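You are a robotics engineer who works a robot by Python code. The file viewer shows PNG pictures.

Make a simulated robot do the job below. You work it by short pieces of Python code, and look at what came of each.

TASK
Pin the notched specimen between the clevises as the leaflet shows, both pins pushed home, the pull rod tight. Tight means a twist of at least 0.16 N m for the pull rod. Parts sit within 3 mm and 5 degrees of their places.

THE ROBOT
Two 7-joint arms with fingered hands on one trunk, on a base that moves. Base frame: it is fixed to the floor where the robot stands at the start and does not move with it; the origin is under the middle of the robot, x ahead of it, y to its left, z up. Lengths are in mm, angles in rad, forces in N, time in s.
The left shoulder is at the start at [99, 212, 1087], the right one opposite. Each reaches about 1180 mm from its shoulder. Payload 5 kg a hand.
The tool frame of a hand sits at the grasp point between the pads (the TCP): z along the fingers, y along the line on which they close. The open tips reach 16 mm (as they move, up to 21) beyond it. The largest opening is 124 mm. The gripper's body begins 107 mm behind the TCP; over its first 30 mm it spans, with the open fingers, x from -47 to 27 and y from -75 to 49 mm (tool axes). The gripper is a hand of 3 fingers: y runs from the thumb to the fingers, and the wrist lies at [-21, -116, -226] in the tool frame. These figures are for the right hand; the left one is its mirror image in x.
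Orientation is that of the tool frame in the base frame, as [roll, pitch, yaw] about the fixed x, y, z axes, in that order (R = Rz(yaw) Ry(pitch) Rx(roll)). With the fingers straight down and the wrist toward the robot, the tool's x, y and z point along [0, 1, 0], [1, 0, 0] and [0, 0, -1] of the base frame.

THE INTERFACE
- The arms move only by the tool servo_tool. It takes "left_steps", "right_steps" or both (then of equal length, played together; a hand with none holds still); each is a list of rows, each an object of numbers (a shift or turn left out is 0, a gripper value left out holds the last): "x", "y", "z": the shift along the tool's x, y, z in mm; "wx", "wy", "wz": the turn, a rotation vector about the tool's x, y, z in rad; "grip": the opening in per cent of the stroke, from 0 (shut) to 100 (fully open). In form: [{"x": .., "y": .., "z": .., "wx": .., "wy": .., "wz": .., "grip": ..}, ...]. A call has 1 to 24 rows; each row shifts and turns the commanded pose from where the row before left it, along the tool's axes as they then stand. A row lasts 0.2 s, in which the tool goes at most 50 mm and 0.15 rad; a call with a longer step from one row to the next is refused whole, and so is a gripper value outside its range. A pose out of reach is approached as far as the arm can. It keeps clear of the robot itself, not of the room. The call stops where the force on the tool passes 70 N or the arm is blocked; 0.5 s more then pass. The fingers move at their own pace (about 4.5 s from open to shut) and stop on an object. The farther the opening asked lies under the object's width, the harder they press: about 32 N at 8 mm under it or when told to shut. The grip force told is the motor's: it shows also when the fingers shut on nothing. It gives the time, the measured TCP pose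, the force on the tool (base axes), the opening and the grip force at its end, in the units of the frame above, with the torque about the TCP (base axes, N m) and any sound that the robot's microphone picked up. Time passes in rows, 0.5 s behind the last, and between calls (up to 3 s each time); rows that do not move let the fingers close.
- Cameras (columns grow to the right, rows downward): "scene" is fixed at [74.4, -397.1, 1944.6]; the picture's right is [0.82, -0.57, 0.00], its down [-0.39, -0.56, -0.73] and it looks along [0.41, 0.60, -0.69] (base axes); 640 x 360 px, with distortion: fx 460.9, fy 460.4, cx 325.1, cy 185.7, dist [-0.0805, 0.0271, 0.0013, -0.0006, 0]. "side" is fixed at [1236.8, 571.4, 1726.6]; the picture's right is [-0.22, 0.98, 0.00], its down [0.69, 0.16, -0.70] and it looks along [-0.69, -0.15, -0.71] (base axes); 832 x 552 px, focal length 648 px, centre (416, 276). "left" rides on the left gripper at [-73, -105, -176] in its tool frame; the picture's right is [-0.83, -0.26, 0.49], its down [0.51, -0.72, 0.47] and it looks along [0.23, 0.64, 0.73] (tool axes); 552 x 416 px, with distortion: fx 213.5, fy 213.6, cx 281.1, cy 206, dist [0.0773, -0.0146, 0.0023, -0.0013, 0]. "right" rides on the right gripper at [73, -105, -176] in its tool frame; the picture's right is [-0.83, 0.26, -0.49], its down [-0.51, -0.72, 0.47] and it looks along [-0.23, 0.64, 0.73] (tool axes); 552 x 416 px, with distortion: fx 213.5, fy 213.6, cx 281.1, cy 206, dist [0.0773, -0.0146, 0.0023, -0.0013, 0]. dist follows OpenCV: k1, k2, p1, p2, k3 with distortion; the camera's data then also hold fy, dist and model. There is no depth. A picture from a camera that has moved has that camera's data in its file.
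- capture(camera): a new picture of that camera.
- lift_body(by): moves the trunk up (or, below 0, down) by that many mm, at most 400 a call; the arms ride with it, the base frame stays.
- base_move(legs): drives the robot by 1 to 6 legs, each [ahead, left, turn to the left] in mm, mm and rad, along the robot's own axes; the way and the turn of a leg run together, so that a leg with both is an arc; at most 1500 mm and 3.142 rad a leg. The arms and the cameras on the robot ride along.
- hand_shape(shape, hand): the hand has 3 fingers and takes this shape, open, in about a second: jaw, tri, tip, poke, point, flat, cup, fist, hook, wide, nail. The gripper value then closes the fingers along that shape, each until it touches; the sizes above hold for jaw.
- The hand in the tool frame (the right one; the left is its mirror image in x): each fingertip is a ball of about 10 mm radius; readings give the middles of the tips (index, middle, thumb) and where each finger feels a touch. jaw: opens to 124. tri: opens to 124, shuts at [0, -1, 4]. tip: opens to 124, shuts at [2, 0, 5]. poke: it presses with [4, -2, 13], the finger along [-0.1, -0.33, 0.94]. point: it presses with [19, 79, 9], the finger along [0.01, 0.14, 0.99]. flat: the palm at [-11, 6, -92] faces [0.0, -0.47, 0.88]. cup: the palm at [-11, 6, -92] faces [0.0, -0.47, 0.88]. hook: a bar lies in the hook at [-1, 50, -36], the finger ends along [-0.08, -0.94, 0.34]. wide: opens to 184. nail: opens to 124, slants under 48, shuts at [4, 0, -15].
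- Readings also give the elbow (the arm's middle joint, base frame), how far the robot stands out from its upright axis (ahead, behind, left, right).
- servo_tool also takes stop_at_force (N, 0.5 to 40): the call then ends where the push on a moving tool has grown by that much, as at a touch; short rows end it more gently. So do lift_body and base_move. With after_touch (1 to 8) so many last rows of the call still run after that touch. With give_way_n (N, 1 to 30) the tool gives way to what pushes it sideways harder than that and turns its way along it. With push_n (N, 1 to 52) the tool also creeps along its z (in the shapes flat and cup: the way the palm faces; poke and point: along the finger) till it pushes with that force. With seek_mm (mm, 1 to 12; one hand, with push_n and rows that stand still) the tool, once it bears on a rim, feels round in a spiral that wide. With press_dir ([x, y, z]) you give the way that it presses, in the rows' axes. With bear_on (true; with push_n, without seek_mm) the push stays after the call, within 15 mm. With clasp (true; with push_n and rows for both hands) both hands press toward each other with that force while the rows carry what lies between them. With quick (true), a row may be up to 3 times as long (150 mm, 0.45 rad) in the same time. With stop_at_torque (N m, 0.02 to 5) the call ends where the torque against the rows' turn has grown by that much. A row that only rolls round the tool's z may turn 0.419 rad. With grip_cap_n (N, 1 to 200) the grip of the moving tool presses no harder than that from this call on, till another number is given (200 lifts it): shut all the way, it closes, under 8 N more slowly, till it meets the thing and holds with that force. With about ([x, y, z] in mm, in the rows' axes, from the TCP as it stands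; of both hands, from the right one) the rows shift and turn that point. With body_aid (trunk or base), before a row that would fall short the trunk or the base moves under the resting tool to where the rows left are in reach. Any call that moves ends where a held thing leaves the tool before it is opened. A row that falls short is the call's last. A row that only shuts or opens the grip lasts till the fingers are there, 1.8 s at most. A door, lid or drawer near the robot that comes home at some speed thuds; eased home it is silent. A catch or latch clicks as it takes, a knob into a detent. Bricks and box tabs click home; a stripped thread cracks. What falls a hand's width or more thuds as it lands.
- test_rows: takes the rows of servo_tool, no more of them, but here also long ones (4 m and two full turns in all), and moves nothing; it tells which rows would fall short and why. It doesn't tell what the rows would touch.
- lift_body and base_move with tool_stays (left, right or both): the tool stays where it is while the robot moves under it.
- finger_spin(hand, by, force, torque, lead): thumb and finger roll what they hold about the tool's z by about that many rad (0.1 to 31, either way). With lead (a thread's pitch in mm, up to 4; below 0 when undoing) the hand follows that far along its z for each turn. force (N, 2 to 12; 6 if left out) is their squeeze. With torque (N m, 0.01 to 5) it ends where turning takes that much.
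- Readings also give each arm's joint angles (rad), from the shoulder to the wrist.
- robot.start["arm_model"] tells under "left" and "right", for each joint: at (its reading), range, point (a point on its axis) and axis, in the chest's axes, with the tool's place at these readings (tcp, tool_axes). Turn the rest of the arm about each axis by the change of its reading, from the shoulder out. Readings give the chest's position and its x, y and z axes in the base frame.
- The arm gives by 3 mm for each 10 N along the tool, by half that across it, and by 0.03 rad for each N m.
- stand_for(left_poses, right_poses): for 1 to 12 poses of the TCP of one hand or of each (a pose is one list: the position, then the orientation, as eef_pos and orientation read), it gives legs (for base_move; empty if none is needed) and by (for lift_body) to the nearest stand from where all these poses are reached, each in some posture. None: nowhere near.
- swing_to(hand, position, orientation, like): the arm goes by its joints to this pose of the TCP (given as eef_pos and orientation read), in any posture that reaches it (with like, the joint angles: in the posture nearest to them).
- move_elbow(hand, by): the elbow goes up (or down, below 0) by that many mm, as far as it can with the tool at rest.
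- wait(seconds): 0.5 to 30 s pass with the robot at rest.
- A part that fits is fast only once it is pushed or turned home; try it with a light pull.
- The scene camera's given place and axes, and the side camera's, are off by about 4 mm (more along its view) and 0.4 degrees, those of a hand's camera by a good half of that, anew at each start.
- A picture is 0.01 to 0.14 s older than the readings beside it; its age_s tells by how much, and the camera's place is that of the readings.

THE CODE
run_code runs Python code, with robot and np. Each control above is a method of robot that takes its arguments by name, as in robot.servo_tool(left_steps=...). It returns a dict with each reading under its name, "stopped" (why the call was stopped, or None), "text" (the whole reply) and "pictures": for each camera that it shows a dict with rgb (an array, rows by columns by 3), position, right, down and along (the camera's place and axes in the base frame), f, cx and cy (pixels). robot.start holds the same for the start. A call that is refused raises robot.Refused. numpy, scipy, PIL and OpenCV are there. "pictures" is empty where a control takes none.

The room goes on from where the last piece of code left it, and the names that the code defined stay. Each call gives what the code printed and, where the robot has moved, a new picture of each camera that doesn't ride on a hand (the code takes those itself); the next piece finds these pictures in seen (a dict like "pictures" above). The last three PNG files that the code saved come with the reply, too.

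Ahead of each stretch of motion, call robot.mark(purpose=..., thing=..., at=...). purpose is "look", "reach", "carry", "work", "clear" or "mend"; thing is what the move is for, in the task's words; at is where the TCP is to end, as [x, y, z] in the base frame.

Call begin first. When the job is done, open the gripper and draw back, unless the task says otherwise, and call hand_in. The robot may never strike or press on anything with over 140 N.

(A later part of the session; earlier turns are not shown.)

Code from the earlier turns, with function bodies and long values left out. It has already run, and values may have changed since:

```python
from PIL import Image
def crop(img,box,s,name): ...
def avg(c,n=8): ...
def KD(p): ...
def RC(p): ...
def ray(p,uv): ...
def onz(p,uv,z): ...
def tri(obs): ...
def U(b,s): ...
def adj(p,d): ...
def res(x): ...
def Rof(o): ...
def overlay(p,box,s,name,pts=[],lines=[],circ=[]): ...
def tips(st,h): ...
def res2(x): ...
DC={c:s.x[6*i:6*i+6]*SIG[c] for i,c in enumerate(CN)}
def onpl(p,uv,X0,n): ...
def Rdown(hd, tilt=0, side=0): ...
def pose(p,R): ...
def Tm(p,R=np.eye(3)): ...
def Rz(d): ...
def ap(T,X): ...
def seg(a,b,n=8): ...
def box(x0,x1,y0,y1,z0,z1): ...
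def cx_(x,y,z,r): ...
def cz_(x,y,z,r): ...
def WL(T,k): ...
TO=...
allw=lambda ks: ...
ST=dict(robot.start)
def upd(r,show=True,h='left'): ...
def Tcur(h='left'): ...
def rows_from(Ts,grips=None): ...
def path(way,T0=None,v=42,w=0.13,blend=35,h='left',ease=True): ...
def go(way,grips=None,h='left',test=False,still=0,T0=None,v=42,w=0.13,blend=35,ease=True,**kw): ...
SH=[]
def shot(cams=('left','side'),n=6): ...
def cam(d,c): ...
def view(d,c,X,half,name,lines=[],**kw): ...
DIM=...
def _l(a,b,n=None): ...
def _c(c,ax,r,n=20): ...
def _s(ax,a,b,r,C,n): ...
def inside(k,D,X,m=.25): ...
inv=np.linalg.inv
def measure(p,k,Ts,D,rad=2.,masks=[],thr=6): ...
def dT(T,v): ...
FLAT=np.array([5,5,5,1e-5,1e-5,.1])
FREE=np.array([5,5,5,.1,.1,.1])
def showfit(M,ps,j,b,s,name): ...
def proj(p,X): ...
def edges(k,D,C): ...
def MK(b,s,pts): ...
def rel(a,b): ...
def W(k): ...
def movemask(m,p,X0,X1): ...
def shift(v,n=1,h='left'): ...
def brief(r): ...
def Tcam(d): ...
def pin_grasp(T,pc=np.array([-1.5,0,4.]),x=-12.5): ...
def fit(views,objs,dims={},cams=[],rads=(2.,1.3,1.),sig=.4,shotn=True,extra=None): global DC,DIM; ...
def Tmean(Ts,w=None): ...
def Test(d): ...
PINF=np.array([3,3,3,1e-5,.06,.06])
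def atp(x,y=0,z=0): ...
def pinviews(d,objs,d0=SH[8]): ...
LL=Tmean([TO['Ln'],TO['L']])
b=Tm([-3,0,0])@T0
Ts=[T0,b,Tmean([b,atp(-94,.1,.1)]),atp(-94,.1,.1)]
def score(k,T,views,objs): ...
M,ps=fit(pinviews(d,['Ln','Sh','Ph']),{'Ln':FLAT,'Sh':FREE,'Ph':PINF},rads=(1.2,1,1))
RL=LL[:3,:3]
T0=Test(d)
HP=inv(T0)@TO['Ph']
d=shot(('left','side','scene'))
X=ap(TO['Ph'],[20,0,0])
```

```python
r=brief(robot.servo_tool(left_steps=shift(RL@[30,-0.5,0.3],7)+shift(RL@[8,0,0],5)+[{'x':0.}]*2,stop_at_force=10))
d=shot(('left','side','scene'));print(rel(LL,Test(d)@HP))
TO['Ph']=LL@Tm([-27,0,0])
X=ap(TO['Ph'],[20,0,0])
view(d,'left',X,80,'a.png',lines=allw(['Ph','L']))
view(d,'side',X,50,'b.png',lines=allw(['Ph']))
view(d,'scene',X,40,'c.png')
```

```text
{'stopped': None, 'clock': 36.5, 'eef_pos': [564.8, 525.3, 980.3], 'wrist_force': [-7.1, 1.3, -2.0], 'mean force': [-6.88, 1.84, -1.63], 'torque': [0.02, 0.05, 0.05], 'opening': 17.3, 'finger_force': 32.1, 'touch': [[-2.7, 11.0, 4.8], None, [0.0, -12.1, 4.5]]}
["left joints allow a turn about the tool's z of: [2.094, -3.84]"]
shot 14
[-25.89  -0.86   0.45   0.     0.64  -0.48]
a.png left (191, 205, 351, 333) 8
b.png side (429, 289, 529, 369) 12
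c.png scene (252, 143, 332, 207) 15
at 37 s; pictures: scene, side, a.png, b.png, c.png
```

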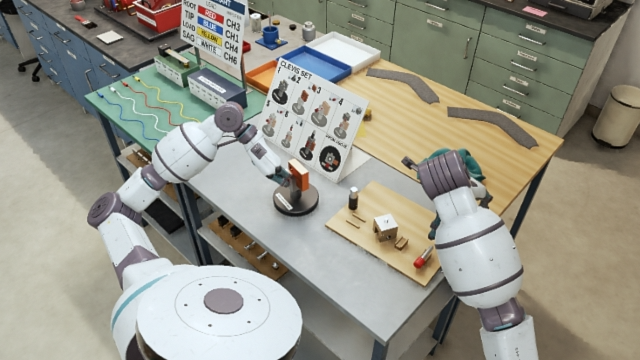

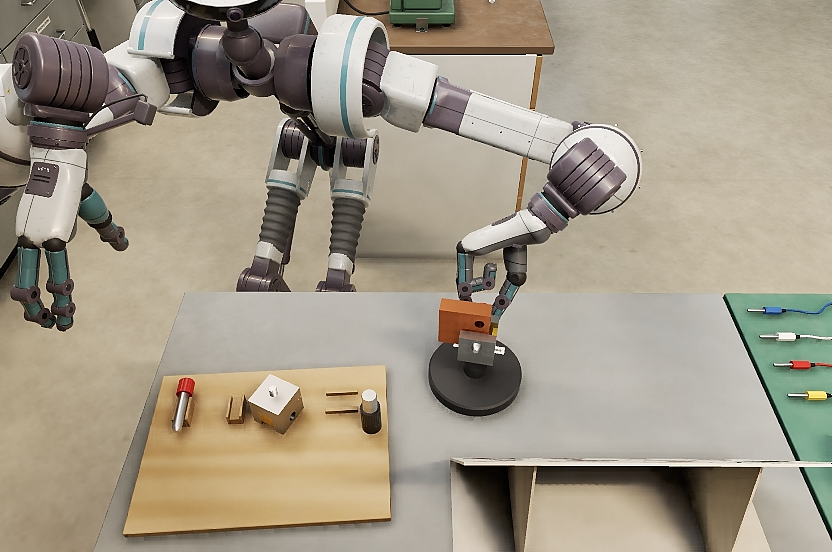

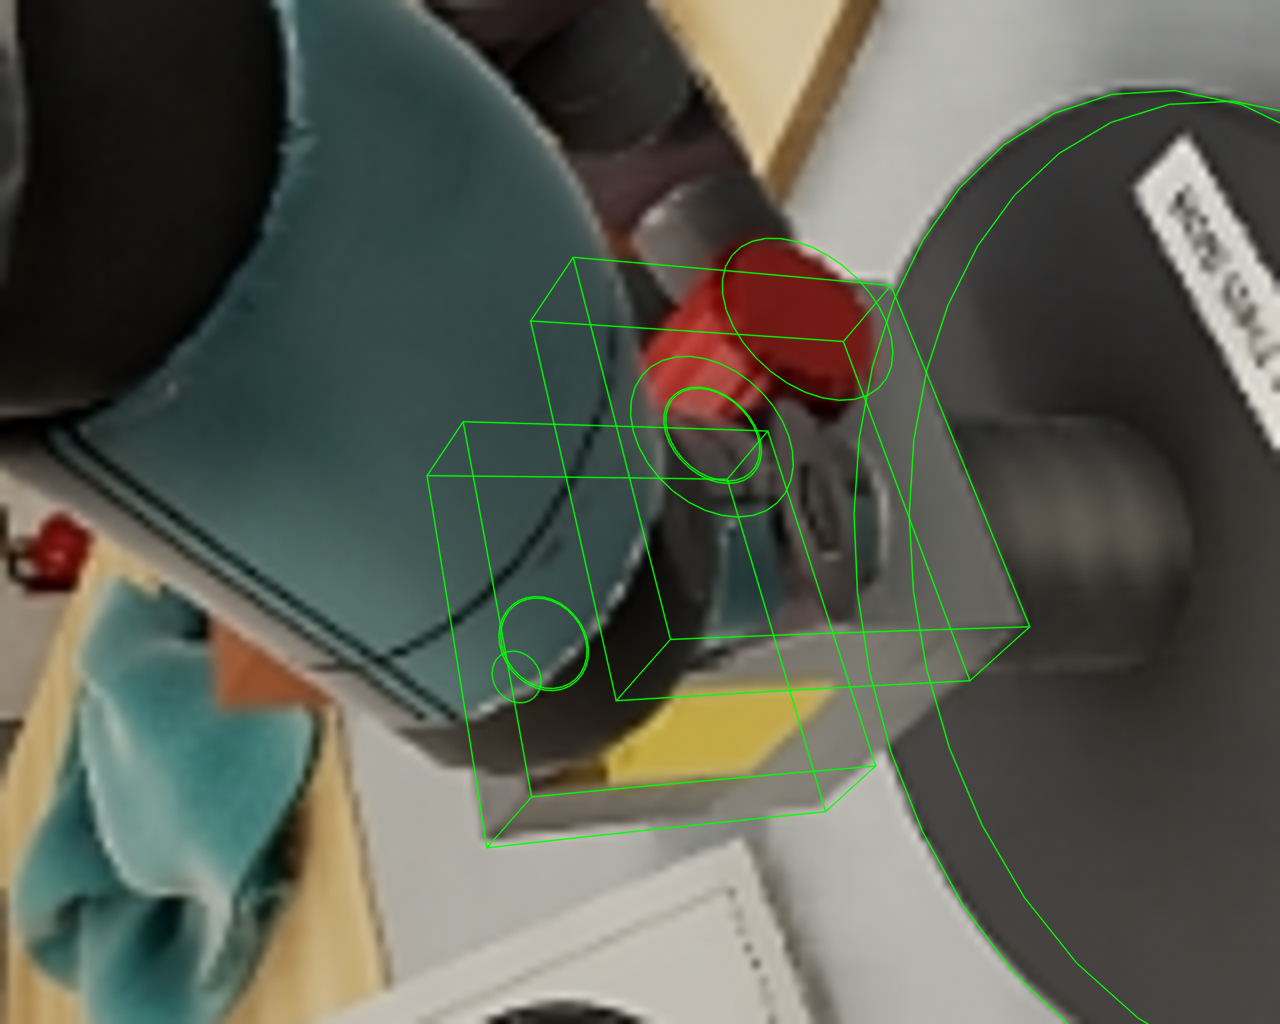

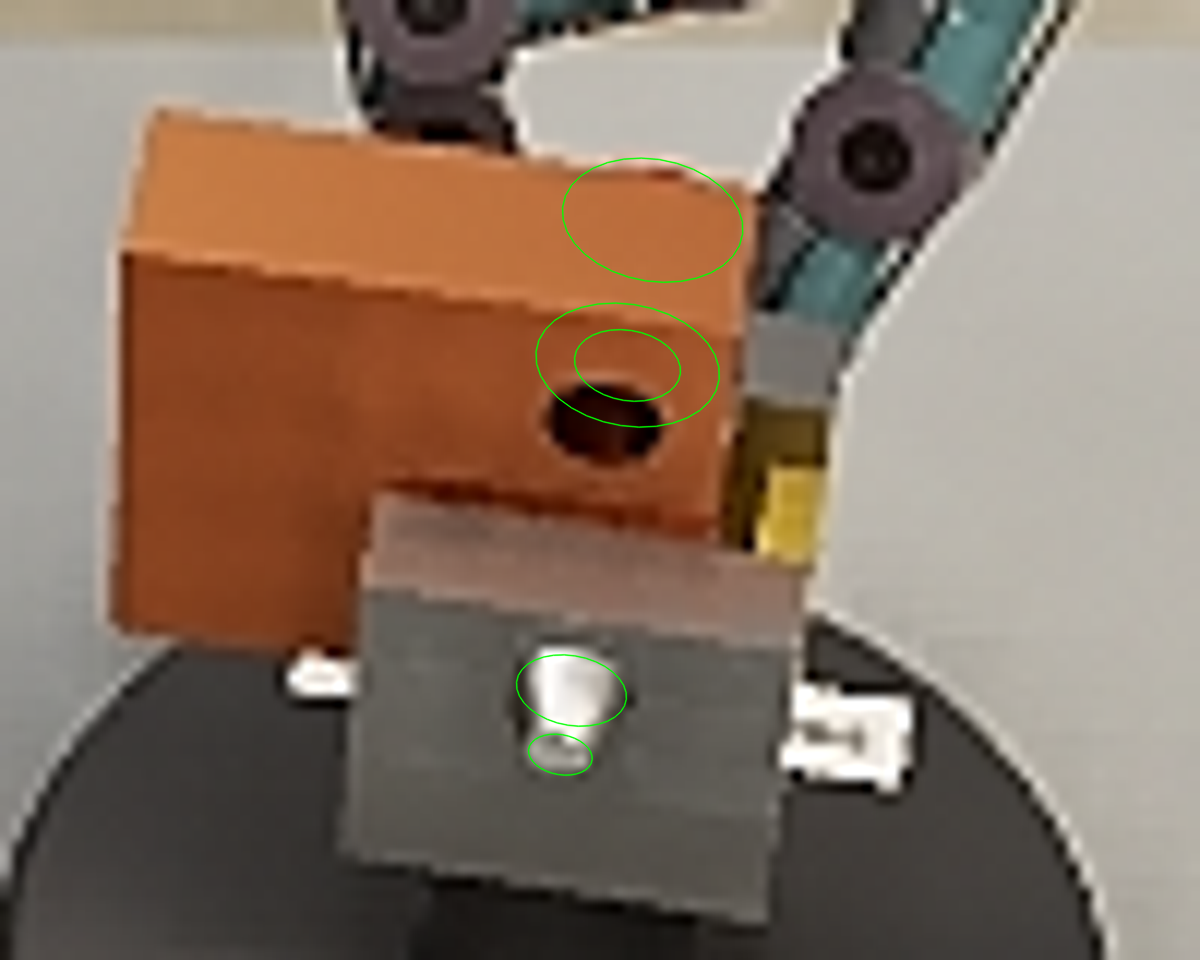

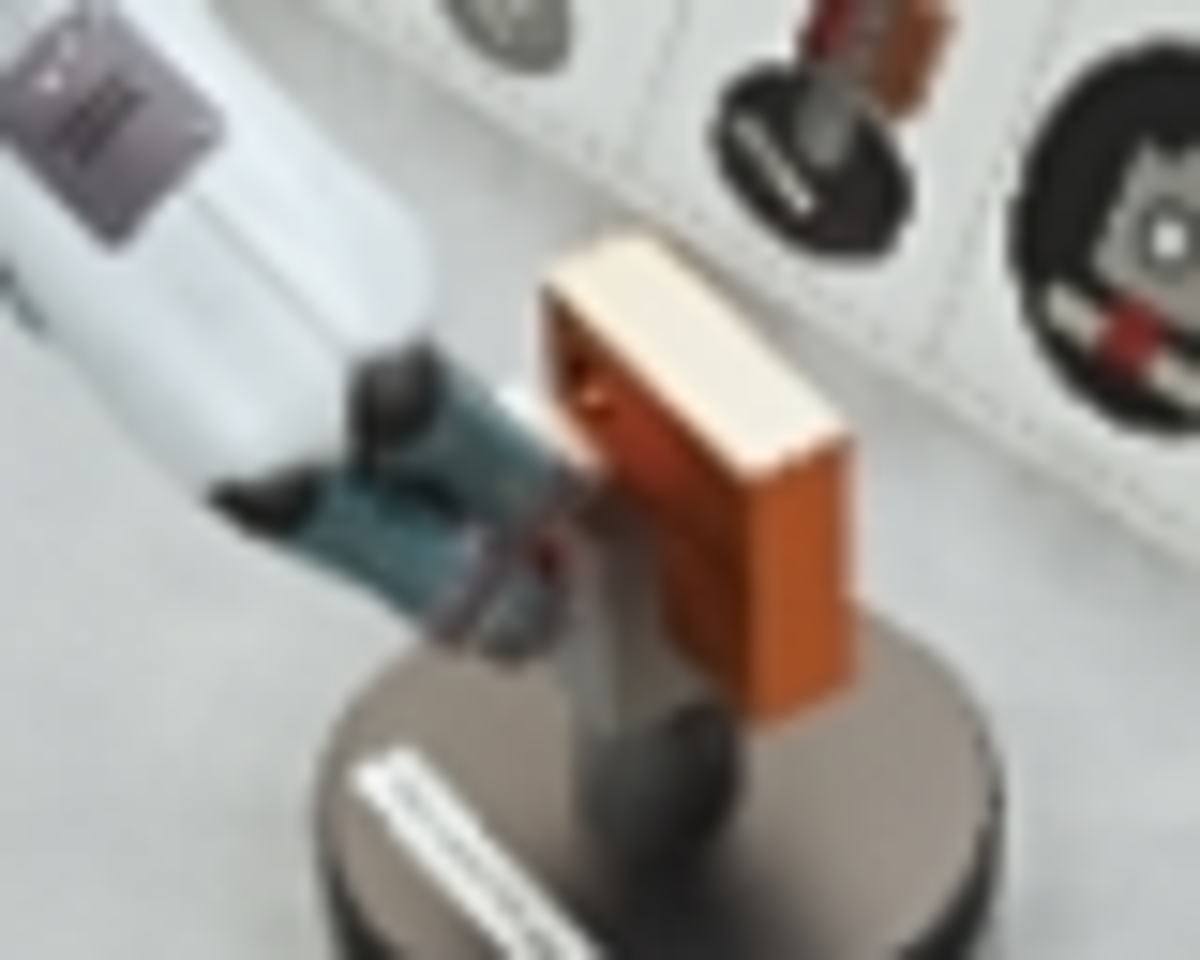

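```python
def pinfit(d,z=0,objs=['Ln','Sh','Ph']):
    TO['Ph']=TO['Ln']@Tm([-27,0,z])
    M,ps=fit(pinviews(d,objs),{'Ln':FLAT,'Sh':FREE,'Ph':PINF*[1,.1,.1,1,.05,.05]},rads=(1.2,1))
    print('base',rel(LL,TO['Ln']),'spec',rel(TO['Ln'],TO['Sh']),'pin',rel(TO['Ln'],TO['Ph']))
pinfit(d)
r=brief(robot.servo_tool(left_steps=shift(RL@[1.5,0,0],2)+[{'x':0.}]*2,stop_at_force=7))
d=shot(('left','side','scene'));pinfit(d)
ims=[np.array(Image.fromarray(SH[i]['side']['rgb']).crop((450,320,505,380)).resize((660,720),Image.BICUBIC)) for i in(14,15)]
Image.fromarray(np.hstack(ims)).save('a.png')
```

```text
0Ln:29/0.18 0Sh:4/0.06 0Ph:22/0.36 1Ln:92/0.20 1Sh:60/0.12 1Ph:9/0.15 2Ln:32/0.30 2Sh:77/0.17
Ln [606.1  527.83 974.89] [-0.   -0.    1.05] sd [0.26 0.13 0.31 0.   0.   0.26]
Sh [606.36 528.3  974.97] [ 0.84 -0.42  1.26] sd [0.46 0.27 0.26 0.36 0.47 0.45]
Ph [578.51 527.11 974.45] [-0.   -0.01  1.09] sd [0.39 0.22 0.24 0.   0.17 0.16]
shot noise [[ 0.61  1.09 -0.48 -0.73  0.32 -0.1 ]]
base [ 0.1  -0.02  0.36 -0.   -0.   -0.12] spec [ 0.28  0.47  0.08  0.85 -0.42  0.22] pin [-27.59  -0.21  -0.45   0.    -0.01   0.04]
{'stopped': None, 'clock': 37.5, 'eef_pos': [564.9, 525.4, 980.3], 'wrist_force': [-8.7, -0.5, -1.3], 'mean force': [-8.92, 0.14, -2.06], 'torque': [-0.01, 0.05, 0.03], 'opening': 17.3, 'finger_force': 32.0, 'touch': [[-3.0, 12.1, 5.5], None, [1.1, -11.2, 4.0]]}
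["left joints allow a turn about the tool's z of: [2.094, -3.84]"]
shot 15
0Ln:29/0.17 0Sh:4/0.14 0Ph:24/0.13 1Ln:92/0.20 1Sh:61/0.11 1Ph:10/0.20 2Ln:33/0.31 2Sh:76/0.19
Ln [606.03 527.8  974.81] [-0.   -0.    1.06] sd [0.26 0.13 0.31 0.   0.   0.25]
Sh [606.25 528.26 974.95] [ 0.85 -0.37  1.36] sd [0.47 0.27 0.26 0.36 0.47 0.45]
Ph [579.43 527.26 975.15] [ 0.   -0.02  1.03] sd [0.37 0.21 0.24 0.   0.17 0.16]
shot noise [[ 0.8   0.77 -0.47 -0.61  0.4  -0.15]]
base [ 0.03 -0.05  0.27 -0.   -0.   -0.11] spec [ 0.23  0.46  0.13  0.85 -0.37  0.3 ] pin [-26.61  -0.04   0.34  -0.    -0.02  -0.03]
at 38 s; pictures: scene, side, a.png
```

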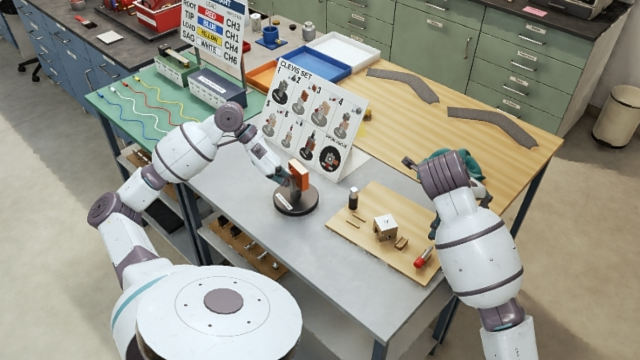

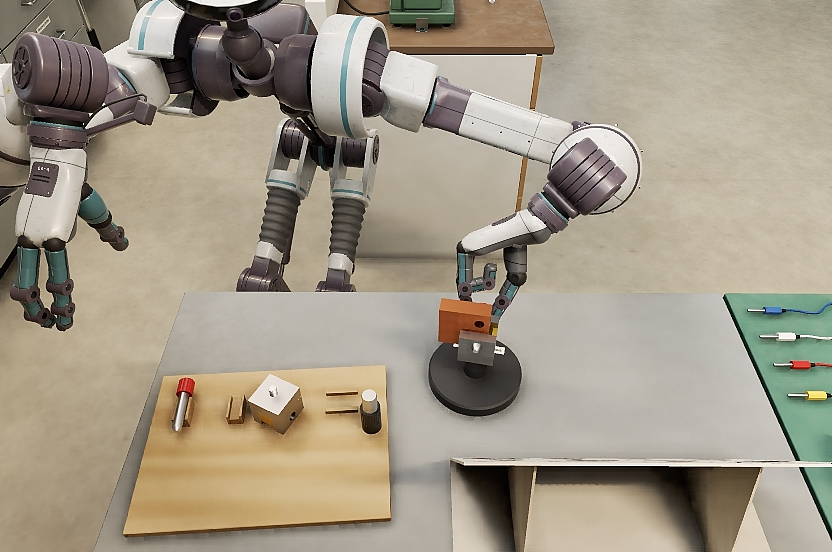

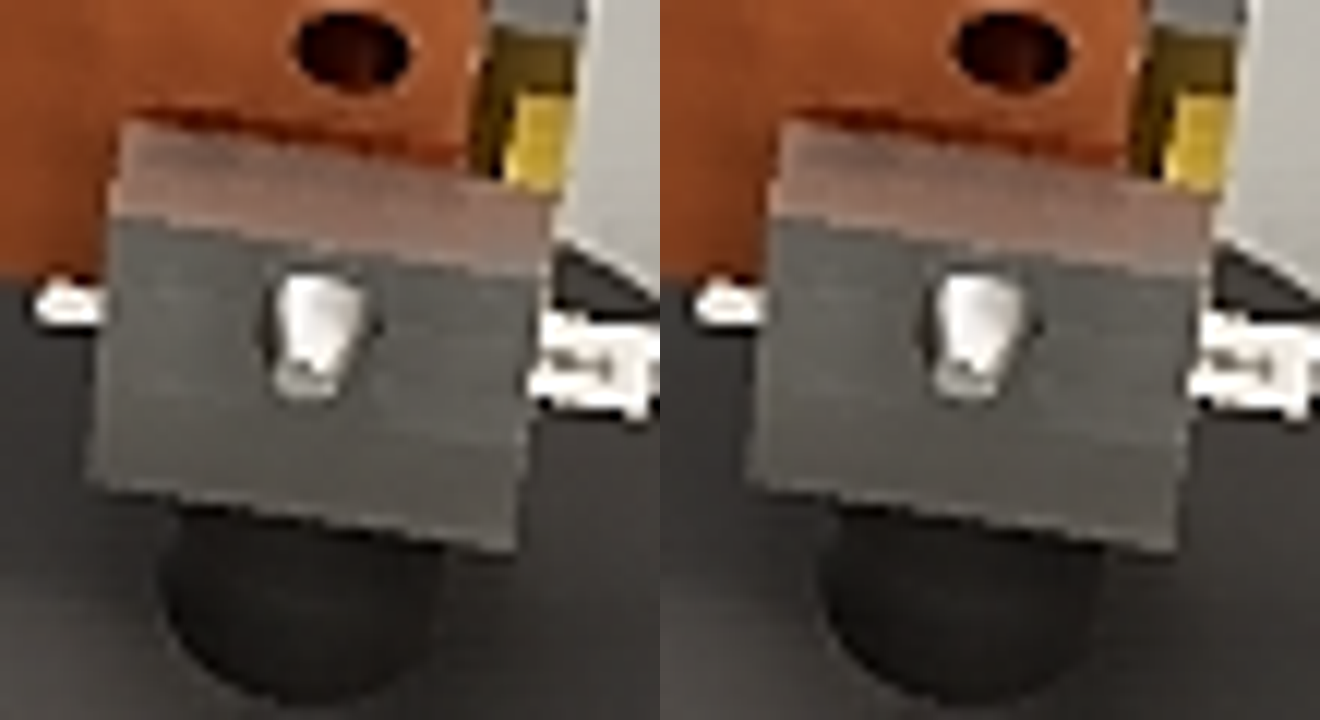

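```python
r=brief(robot.servo_tool(left_steps=shift(RL@[-6.5,0,0],3)+[{'x':0.}]*2))
d=shot(('left','side','scene'));pinfit(d)
ims=[np.array(Image.fromarray(SH[i]['side']['rgb']).crop((450,320,505,380)).resize((660,720),Image.BICUBIC)) for i in(15,16)]
Image.fromarray(np.hstack(ims)).save('a.png')
```

```text
{'stopped': None, 'clock': 38.6, 'eef_pos': [562.9, 527.4, 979.5], 'wrist_force': [0.9, 0.3, -1.9], 'mean force': [1.21, 1.3, -3.22], 'torque': [-0.02, 0.03, 0.09], 'opening': 17.3, 'finger_force': 31.8, 'touch': [[-2.3, 10.9, 4.8], None, [0.0, -12.6, 2.8]]}
["left joints allow a turn about the tool's z of: [2.094, -3.84]"]
shot 16
0Ln:31/0.17 0Sh:6/0.08 0Ph:30/0.45 1Ln:92/0.19 1Sh:61/0.14 1Ph:10/0.51 2Ln:33/0.24 2Sh:78/0.19
Ln [605.81 527.81 974.57] [-0.   -0.    1.22] sd [0.25 0.12 0.29 0.   0.   0.25]
Sh [606.11 528.28 974.66] [ 0.39 -0.3   1.51] sd [0.43 0.24 0.24 0.33 0.45 0.43]
Ph [579.01 527.29 975.2 ] [ 0.   -0.02  1.04] sd [0.43 0.22 0.24 0.   0.17 0.16]
shot noise [[ 0.67  0.55 -0.05 -0.4   0.22 -0.14]]
base [-0.19 -0.04  0.03 -0.   -0.    0.05] spec [ 0.31  0.46  0.08  0.39 -0.3   0.29] pin [-26.81   0.05   0.63  -0.    -0.02  -0.18]
at 39 s; pictures: scene, side, a.png
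```

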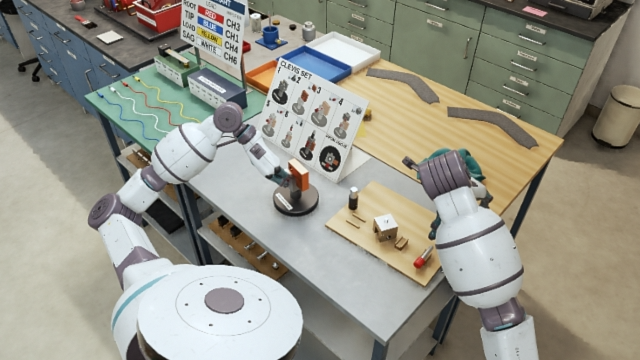

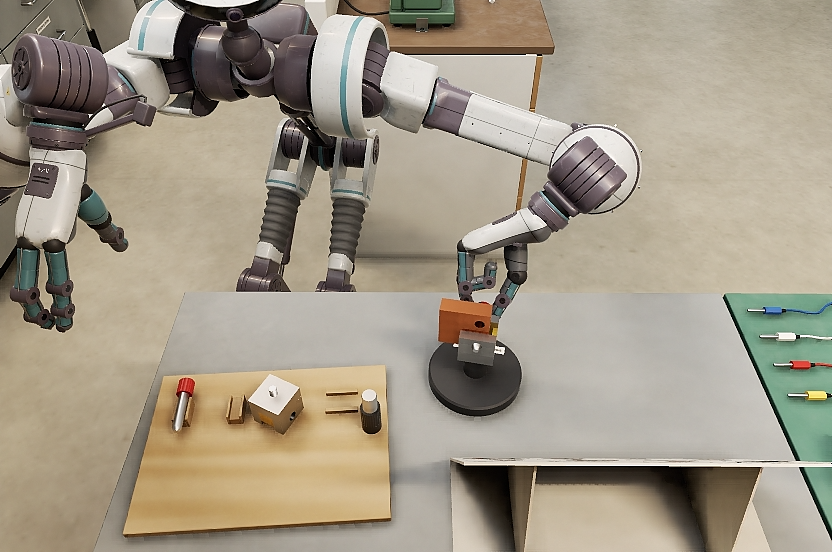

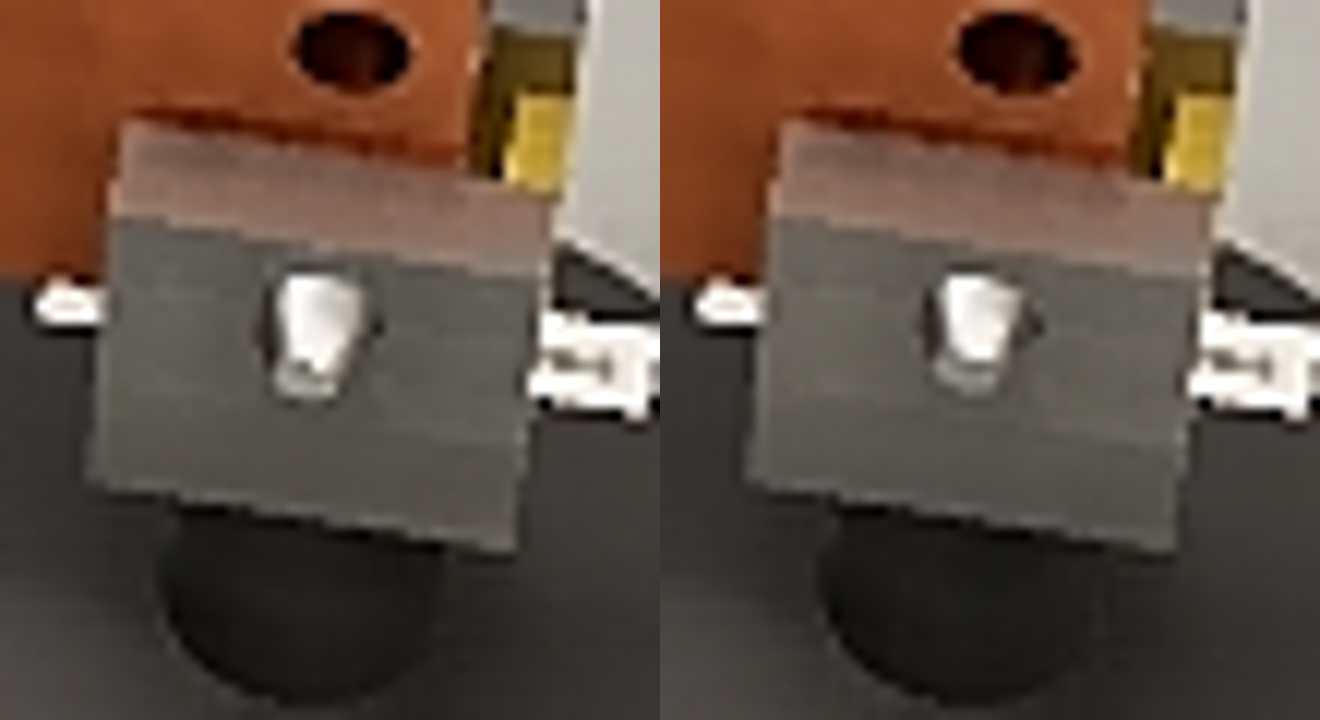

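```python
r=brief(robot.servo_tool(left_steps=shift(RL@[10.5,0,-0.5],6)+[{'x':0.}]*2,stop_at_force=20))
d=shot(('left','side','scene'));pinfit(d)
ims=[np.array(Image.fromarray(SH[i]['side']['rgb']).crop((450,320,505,380)).resize((660,720),Image.BICUBIC)) for i in(15,17)]
Image.fromarray(np.hstack(ims)).save('a.png')
view(d,'left',X,80,'b.png')
```

```text
{'stopped': None, 'clock': 40.6, 'eef_pos': [567.0, 526.0, 979.4], 'wrist_force': [-16.6, 1.7, -2.5], 'mean force': [-16.85, 1.78, -2.46], 'torque': [0.05, 0.05, 0.05], 'opening': 17.5, 'finger_force': 31.8, 'touch': [[-2.7, 10.6, 4.3], None, [-0.4, -13.7, 3.1]]}
["left joints allow a turn about the tool's z of: [2.094, -3.84]"]
shot 17
0Ln:30/0.19 0Sh:3/0.06 0Ph:29/0.37 1Ln:91/0.19 1Sh:57/0.13 1Ph:10/0.17 2Ln:30/0.28 2Sh:77/0.17
Ln [606.01 527.77 974.81] [ 0.   -0.    1.19] sd [0.28 0.13 0.33 0.   0.   0.26]
Sh [606.28 528.45 974.91] [ 0.84 -0.37  1.4 ] sd [0.47 0.27 0.27 0.36 0.47 0.45]
Ph [578.98 527.19 974.79] [ 0.   -0.03  1.21] sd [0.39 0.22 0.24 0.   0.17 0.16]
shot noise [[ 0.7   1.13 -0.45 -0.77  0.31 -0.25]]
base [ 0.01 -0.08  0.27  0.   -0.    0.01] spec [ 0.28  0.67  0.1   0.84 -0.37  0.22] pin [-27.03  -0.03  -0.02   0.    -0.03   0.02]
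b.png left (192, 205, 352, 333) 8
at 41 s; pictures: scene, side, a.png, b.png
```

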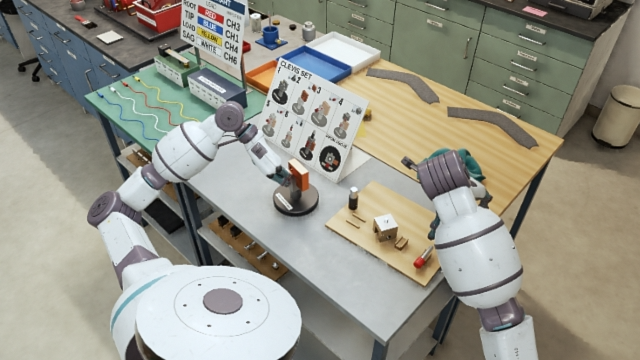

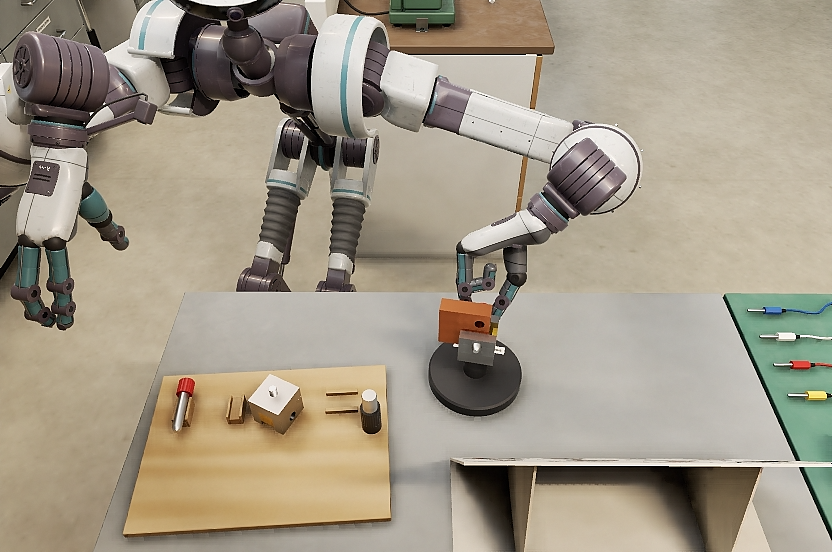

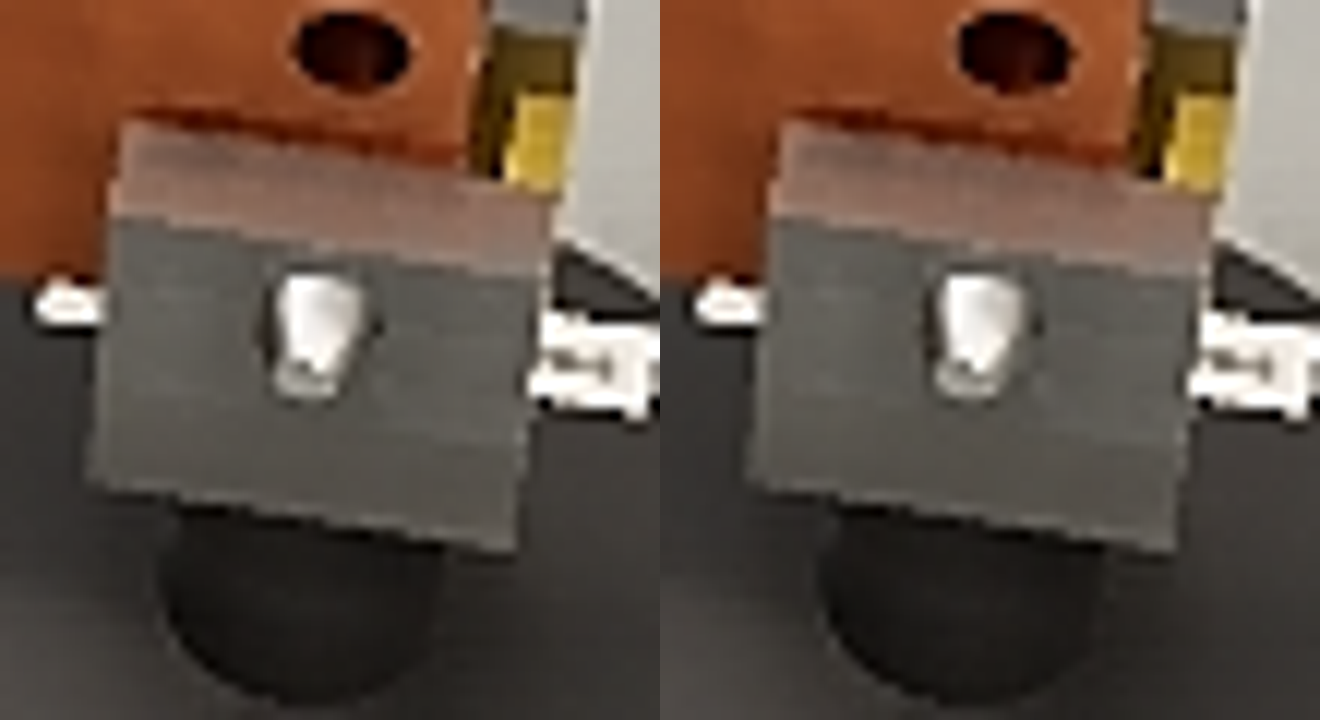

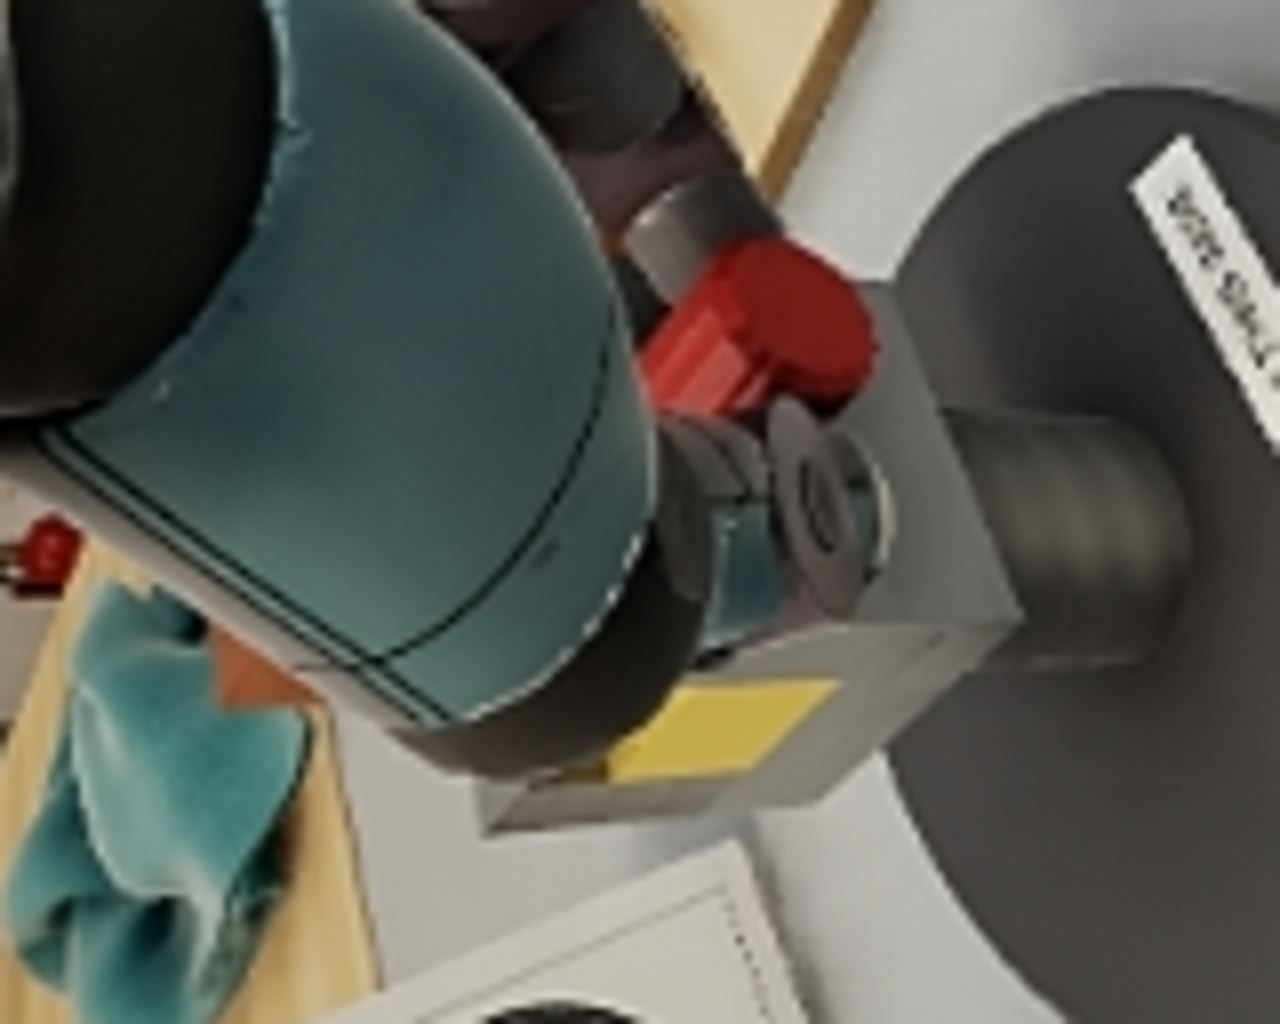

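```python
T0=Test(d)
up=Tm(T0[:3,3]+[-18,-25,105],Rdown(-92,0,24))
robot.mark(purpose='clear',thing='first pin',at=up[:3,3].tolist())
rows=shift(RL@[-4.5,0,0])+[{'grip':40/1.24}]+rows_from(path([Tm(T0[:3,3]+[-20,0,35],T0[:3,:3]),up],T0=T0,v=38))
r=brief(robot.servo_tool(left_steps=rows))
r=brief(robot.hand_shape(shape='jaw',hand='left'))
d=shot(('left','side','scene'))
GU=TO['U']@Tm([0,-1,30.5],Rdown(0)); pre=Tm([0,0,50])@GU
way=[Tm(pre[:3,3]+[-30,45,95],Rdown(-103,0,5)),pre]
robot.mark(purpose='reach',thing='upper clevis',at=GU[:3,3].tolist())
go(way,{0:80},T0=Test(d),still=1)
d0=d;d=shot(('left','side','scene'));print(rel(pre,Test(d)))
TO['Ph']=LL@Tm([-27,0,0])
view(d0,'left',LL[:3,3],80,'a.png',lines=allw(['Ph']))
view(d,'left',GU[:3,3],100,'b.png',lines=allw(['U','P2']))
view(d,'side',GU[:3,3],80,'c.png',circ=[(t,7) for t in tips(ST,'left')])
```

```text
{'stopped': None, 'clock': 43.5, 'eef_pos': [548.3, 502.1, 1087.3], 'wrist_force': [0.2, 0.9, -0.5], 'torque': [-0.02, -0.05, -0.02], 'opening': 41.7, 'finger_force': 0.1}
["left joints allow a turn about the tool's z of: [1.92, -3.84]"]
{'stopped': None, 'clock': 44.4, 'eef_pos': [548.5, 502.2, 1087.0], 'wrist_force': [-0.2, -0.4, -1.2], 'torque': [-0.01, 0.01, -0.02], 'opening': 114.1, 'finger_force': 0.1}
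shot 18
clock: 48.8
left_eef_pos: [745.0, 244.1, 962.5]
left_orientation: [-3.141, 0.001, -0.263]
left_wrist_force: [0.7, -0.2, 0.3]
left_torque: [0.01, -0.01, -0.02]
left_opening: 79.9
left_finger_force: 0.0
left_shape: jaw
left_fingertips: [[-8.6, 50.4, 4.9], [16.3, 50.5, 5.3], [0.2, -51.0, 2.7]]
left_joint angles: [-0.431, 2.292, 1.016, 1.515, 2.553, -1.293, -1.419]
left_elbow: [404.9, 549.1, 1234.2]
left joints allow a turn about the tool's z of: [1.396, -1.396]
chest position: [82.1, 0.1, 1098.7]
shot 19
[-0.56  2.95  4.15 -0.03 -0.07  0.12]
a.png left (250, 237, 410, 365) 8
b.png left (201, 186, 401, 346) 6
c.png side (195, 333, 355, 461) 8
at 49 s; pictures: scene, side, a.png, b.png, c.png
```

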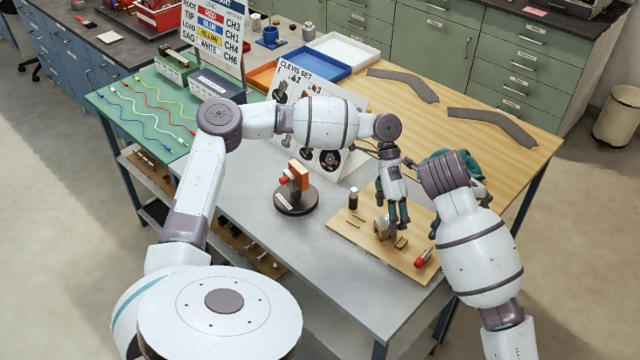

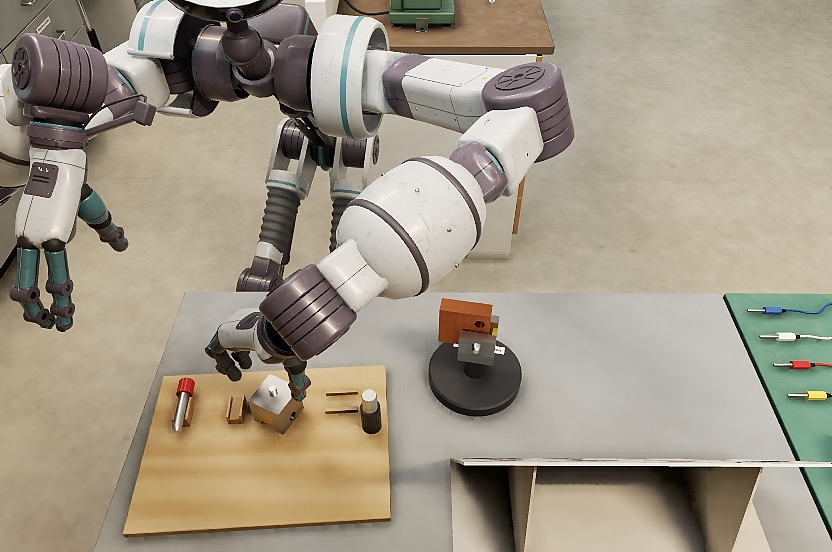

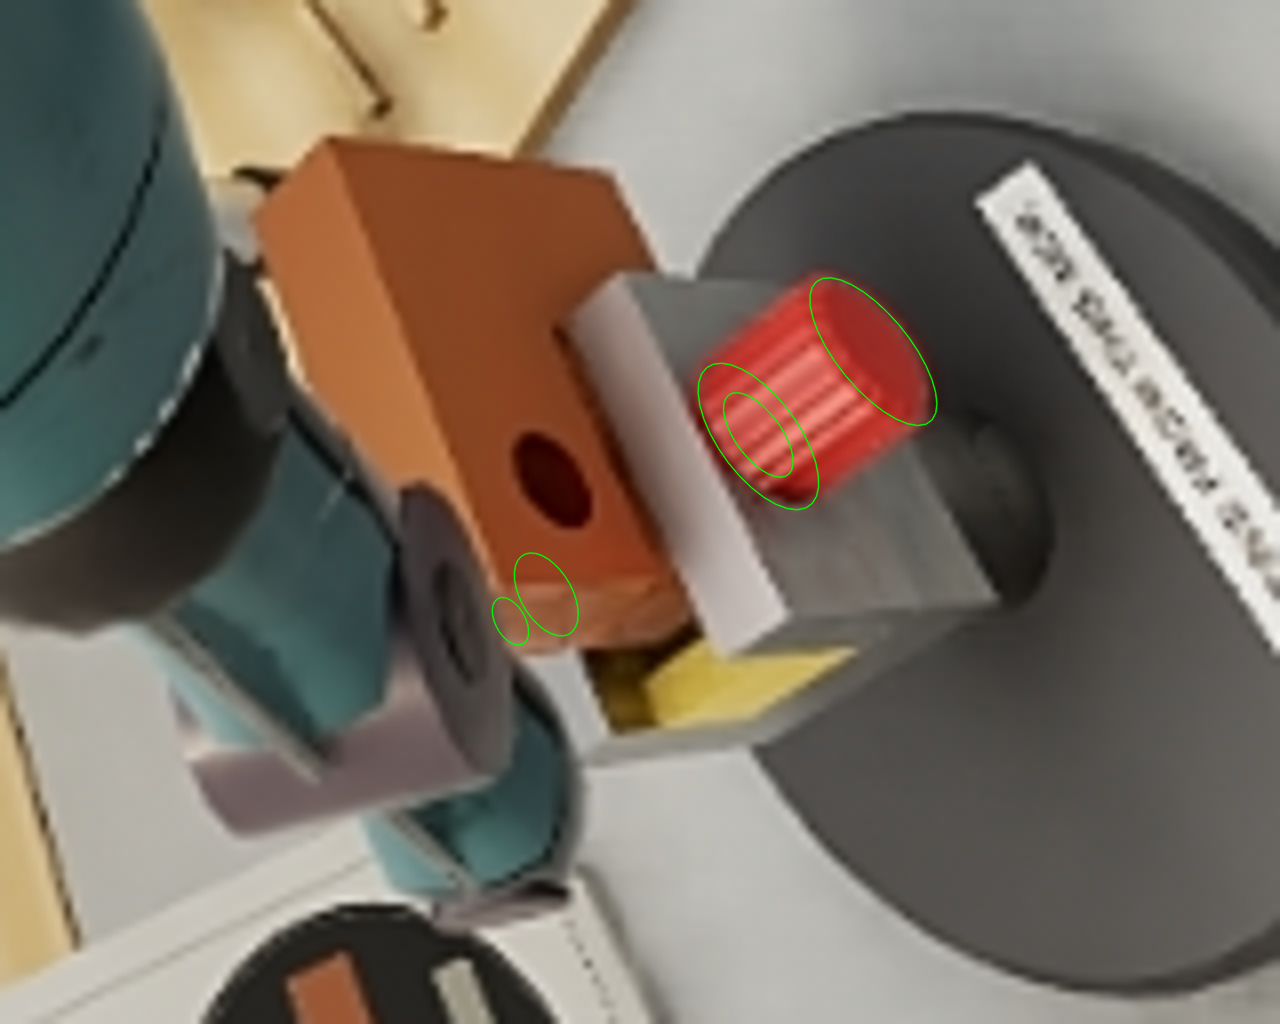

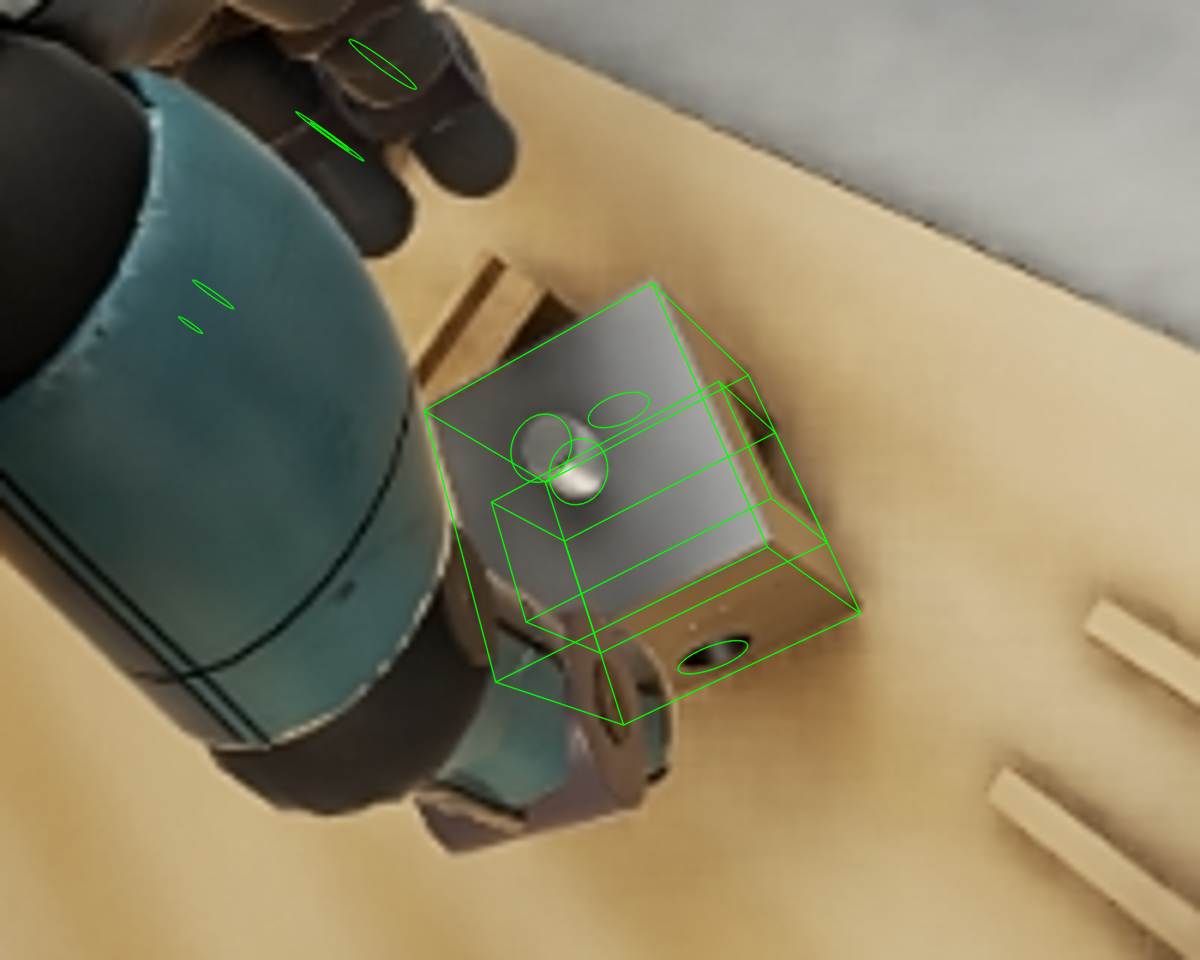

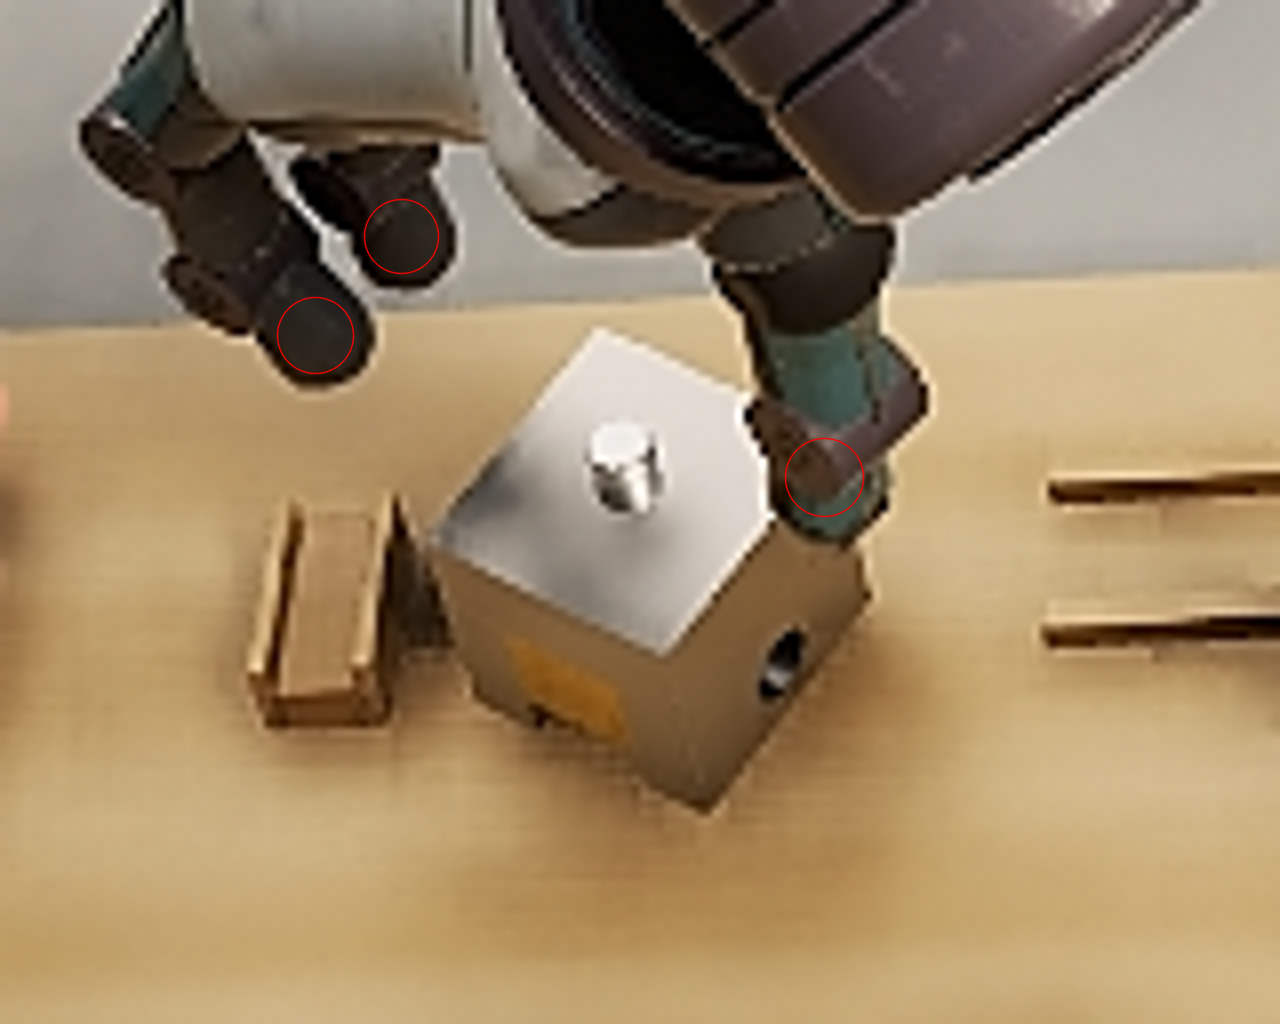

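```python
d=shot(('left',));T0=Test(d);print(rel(pre,T0))
robot.mark(purpose='reach',thing='upper clevis',at=GU[:3,3].tolist())
rows=rows_from(path([GU],T0=T0,v=25),{1:68})+[{'grip':0.}]
upd(robot.servo_tool(left_steps=rows))
d=shot(('left','side'));print(rel(GU,Test(d)))
view(d,'left',GU[:3,3],80,'a.png',lines=allw(['U']))
view(d,'side',GU[:3,3],60,'b.png',lines=allw(['U']))
```

```text
shot 20
[-0.55  2.94  4.12 -0.03 -0.07  0.12]
clock: 51.8
left_eef_pos: [747.0, 248.9, 916.7]
left_orientation: [-3.141, 0.001, -0.262]
left_wrist_force: [0.1, -0.4, 0.0]
left_torque: [0.02, 0.0, 0.06]
left_opening: 45.9
left_finger_force: 32.0
left_shape: jaw
left_fingertips: [[-9.6, 35.1, 5.4], [15.0, 35.8, 5.1], [0.3, -31.8, 2.6]]
left_touch: [[-8.9, 28.8, 4.6], [14.1, 28.8, 5.6], [0.5, -24.8, 3.2]]
left_joint angles: [-0.485, 2.283, 1.002, 1.525, 2.532, -1.246, -1.454]
left_elbow: [410.2, 554.8, 1214.9]
left joints allow a turn about the tool's z of: [1.92, -1.396]
chest position: [82.6, 0.0, 1098.6]
shot 21
[ 0.31 -2.01 -0.   -0.03 -0.06  0.12]
a.png left (201, 185, 361, 313) 8
b.png side (215, 349, 335, 445) 10
at 52 s; pictures: scene, side, a.png, b.png
```

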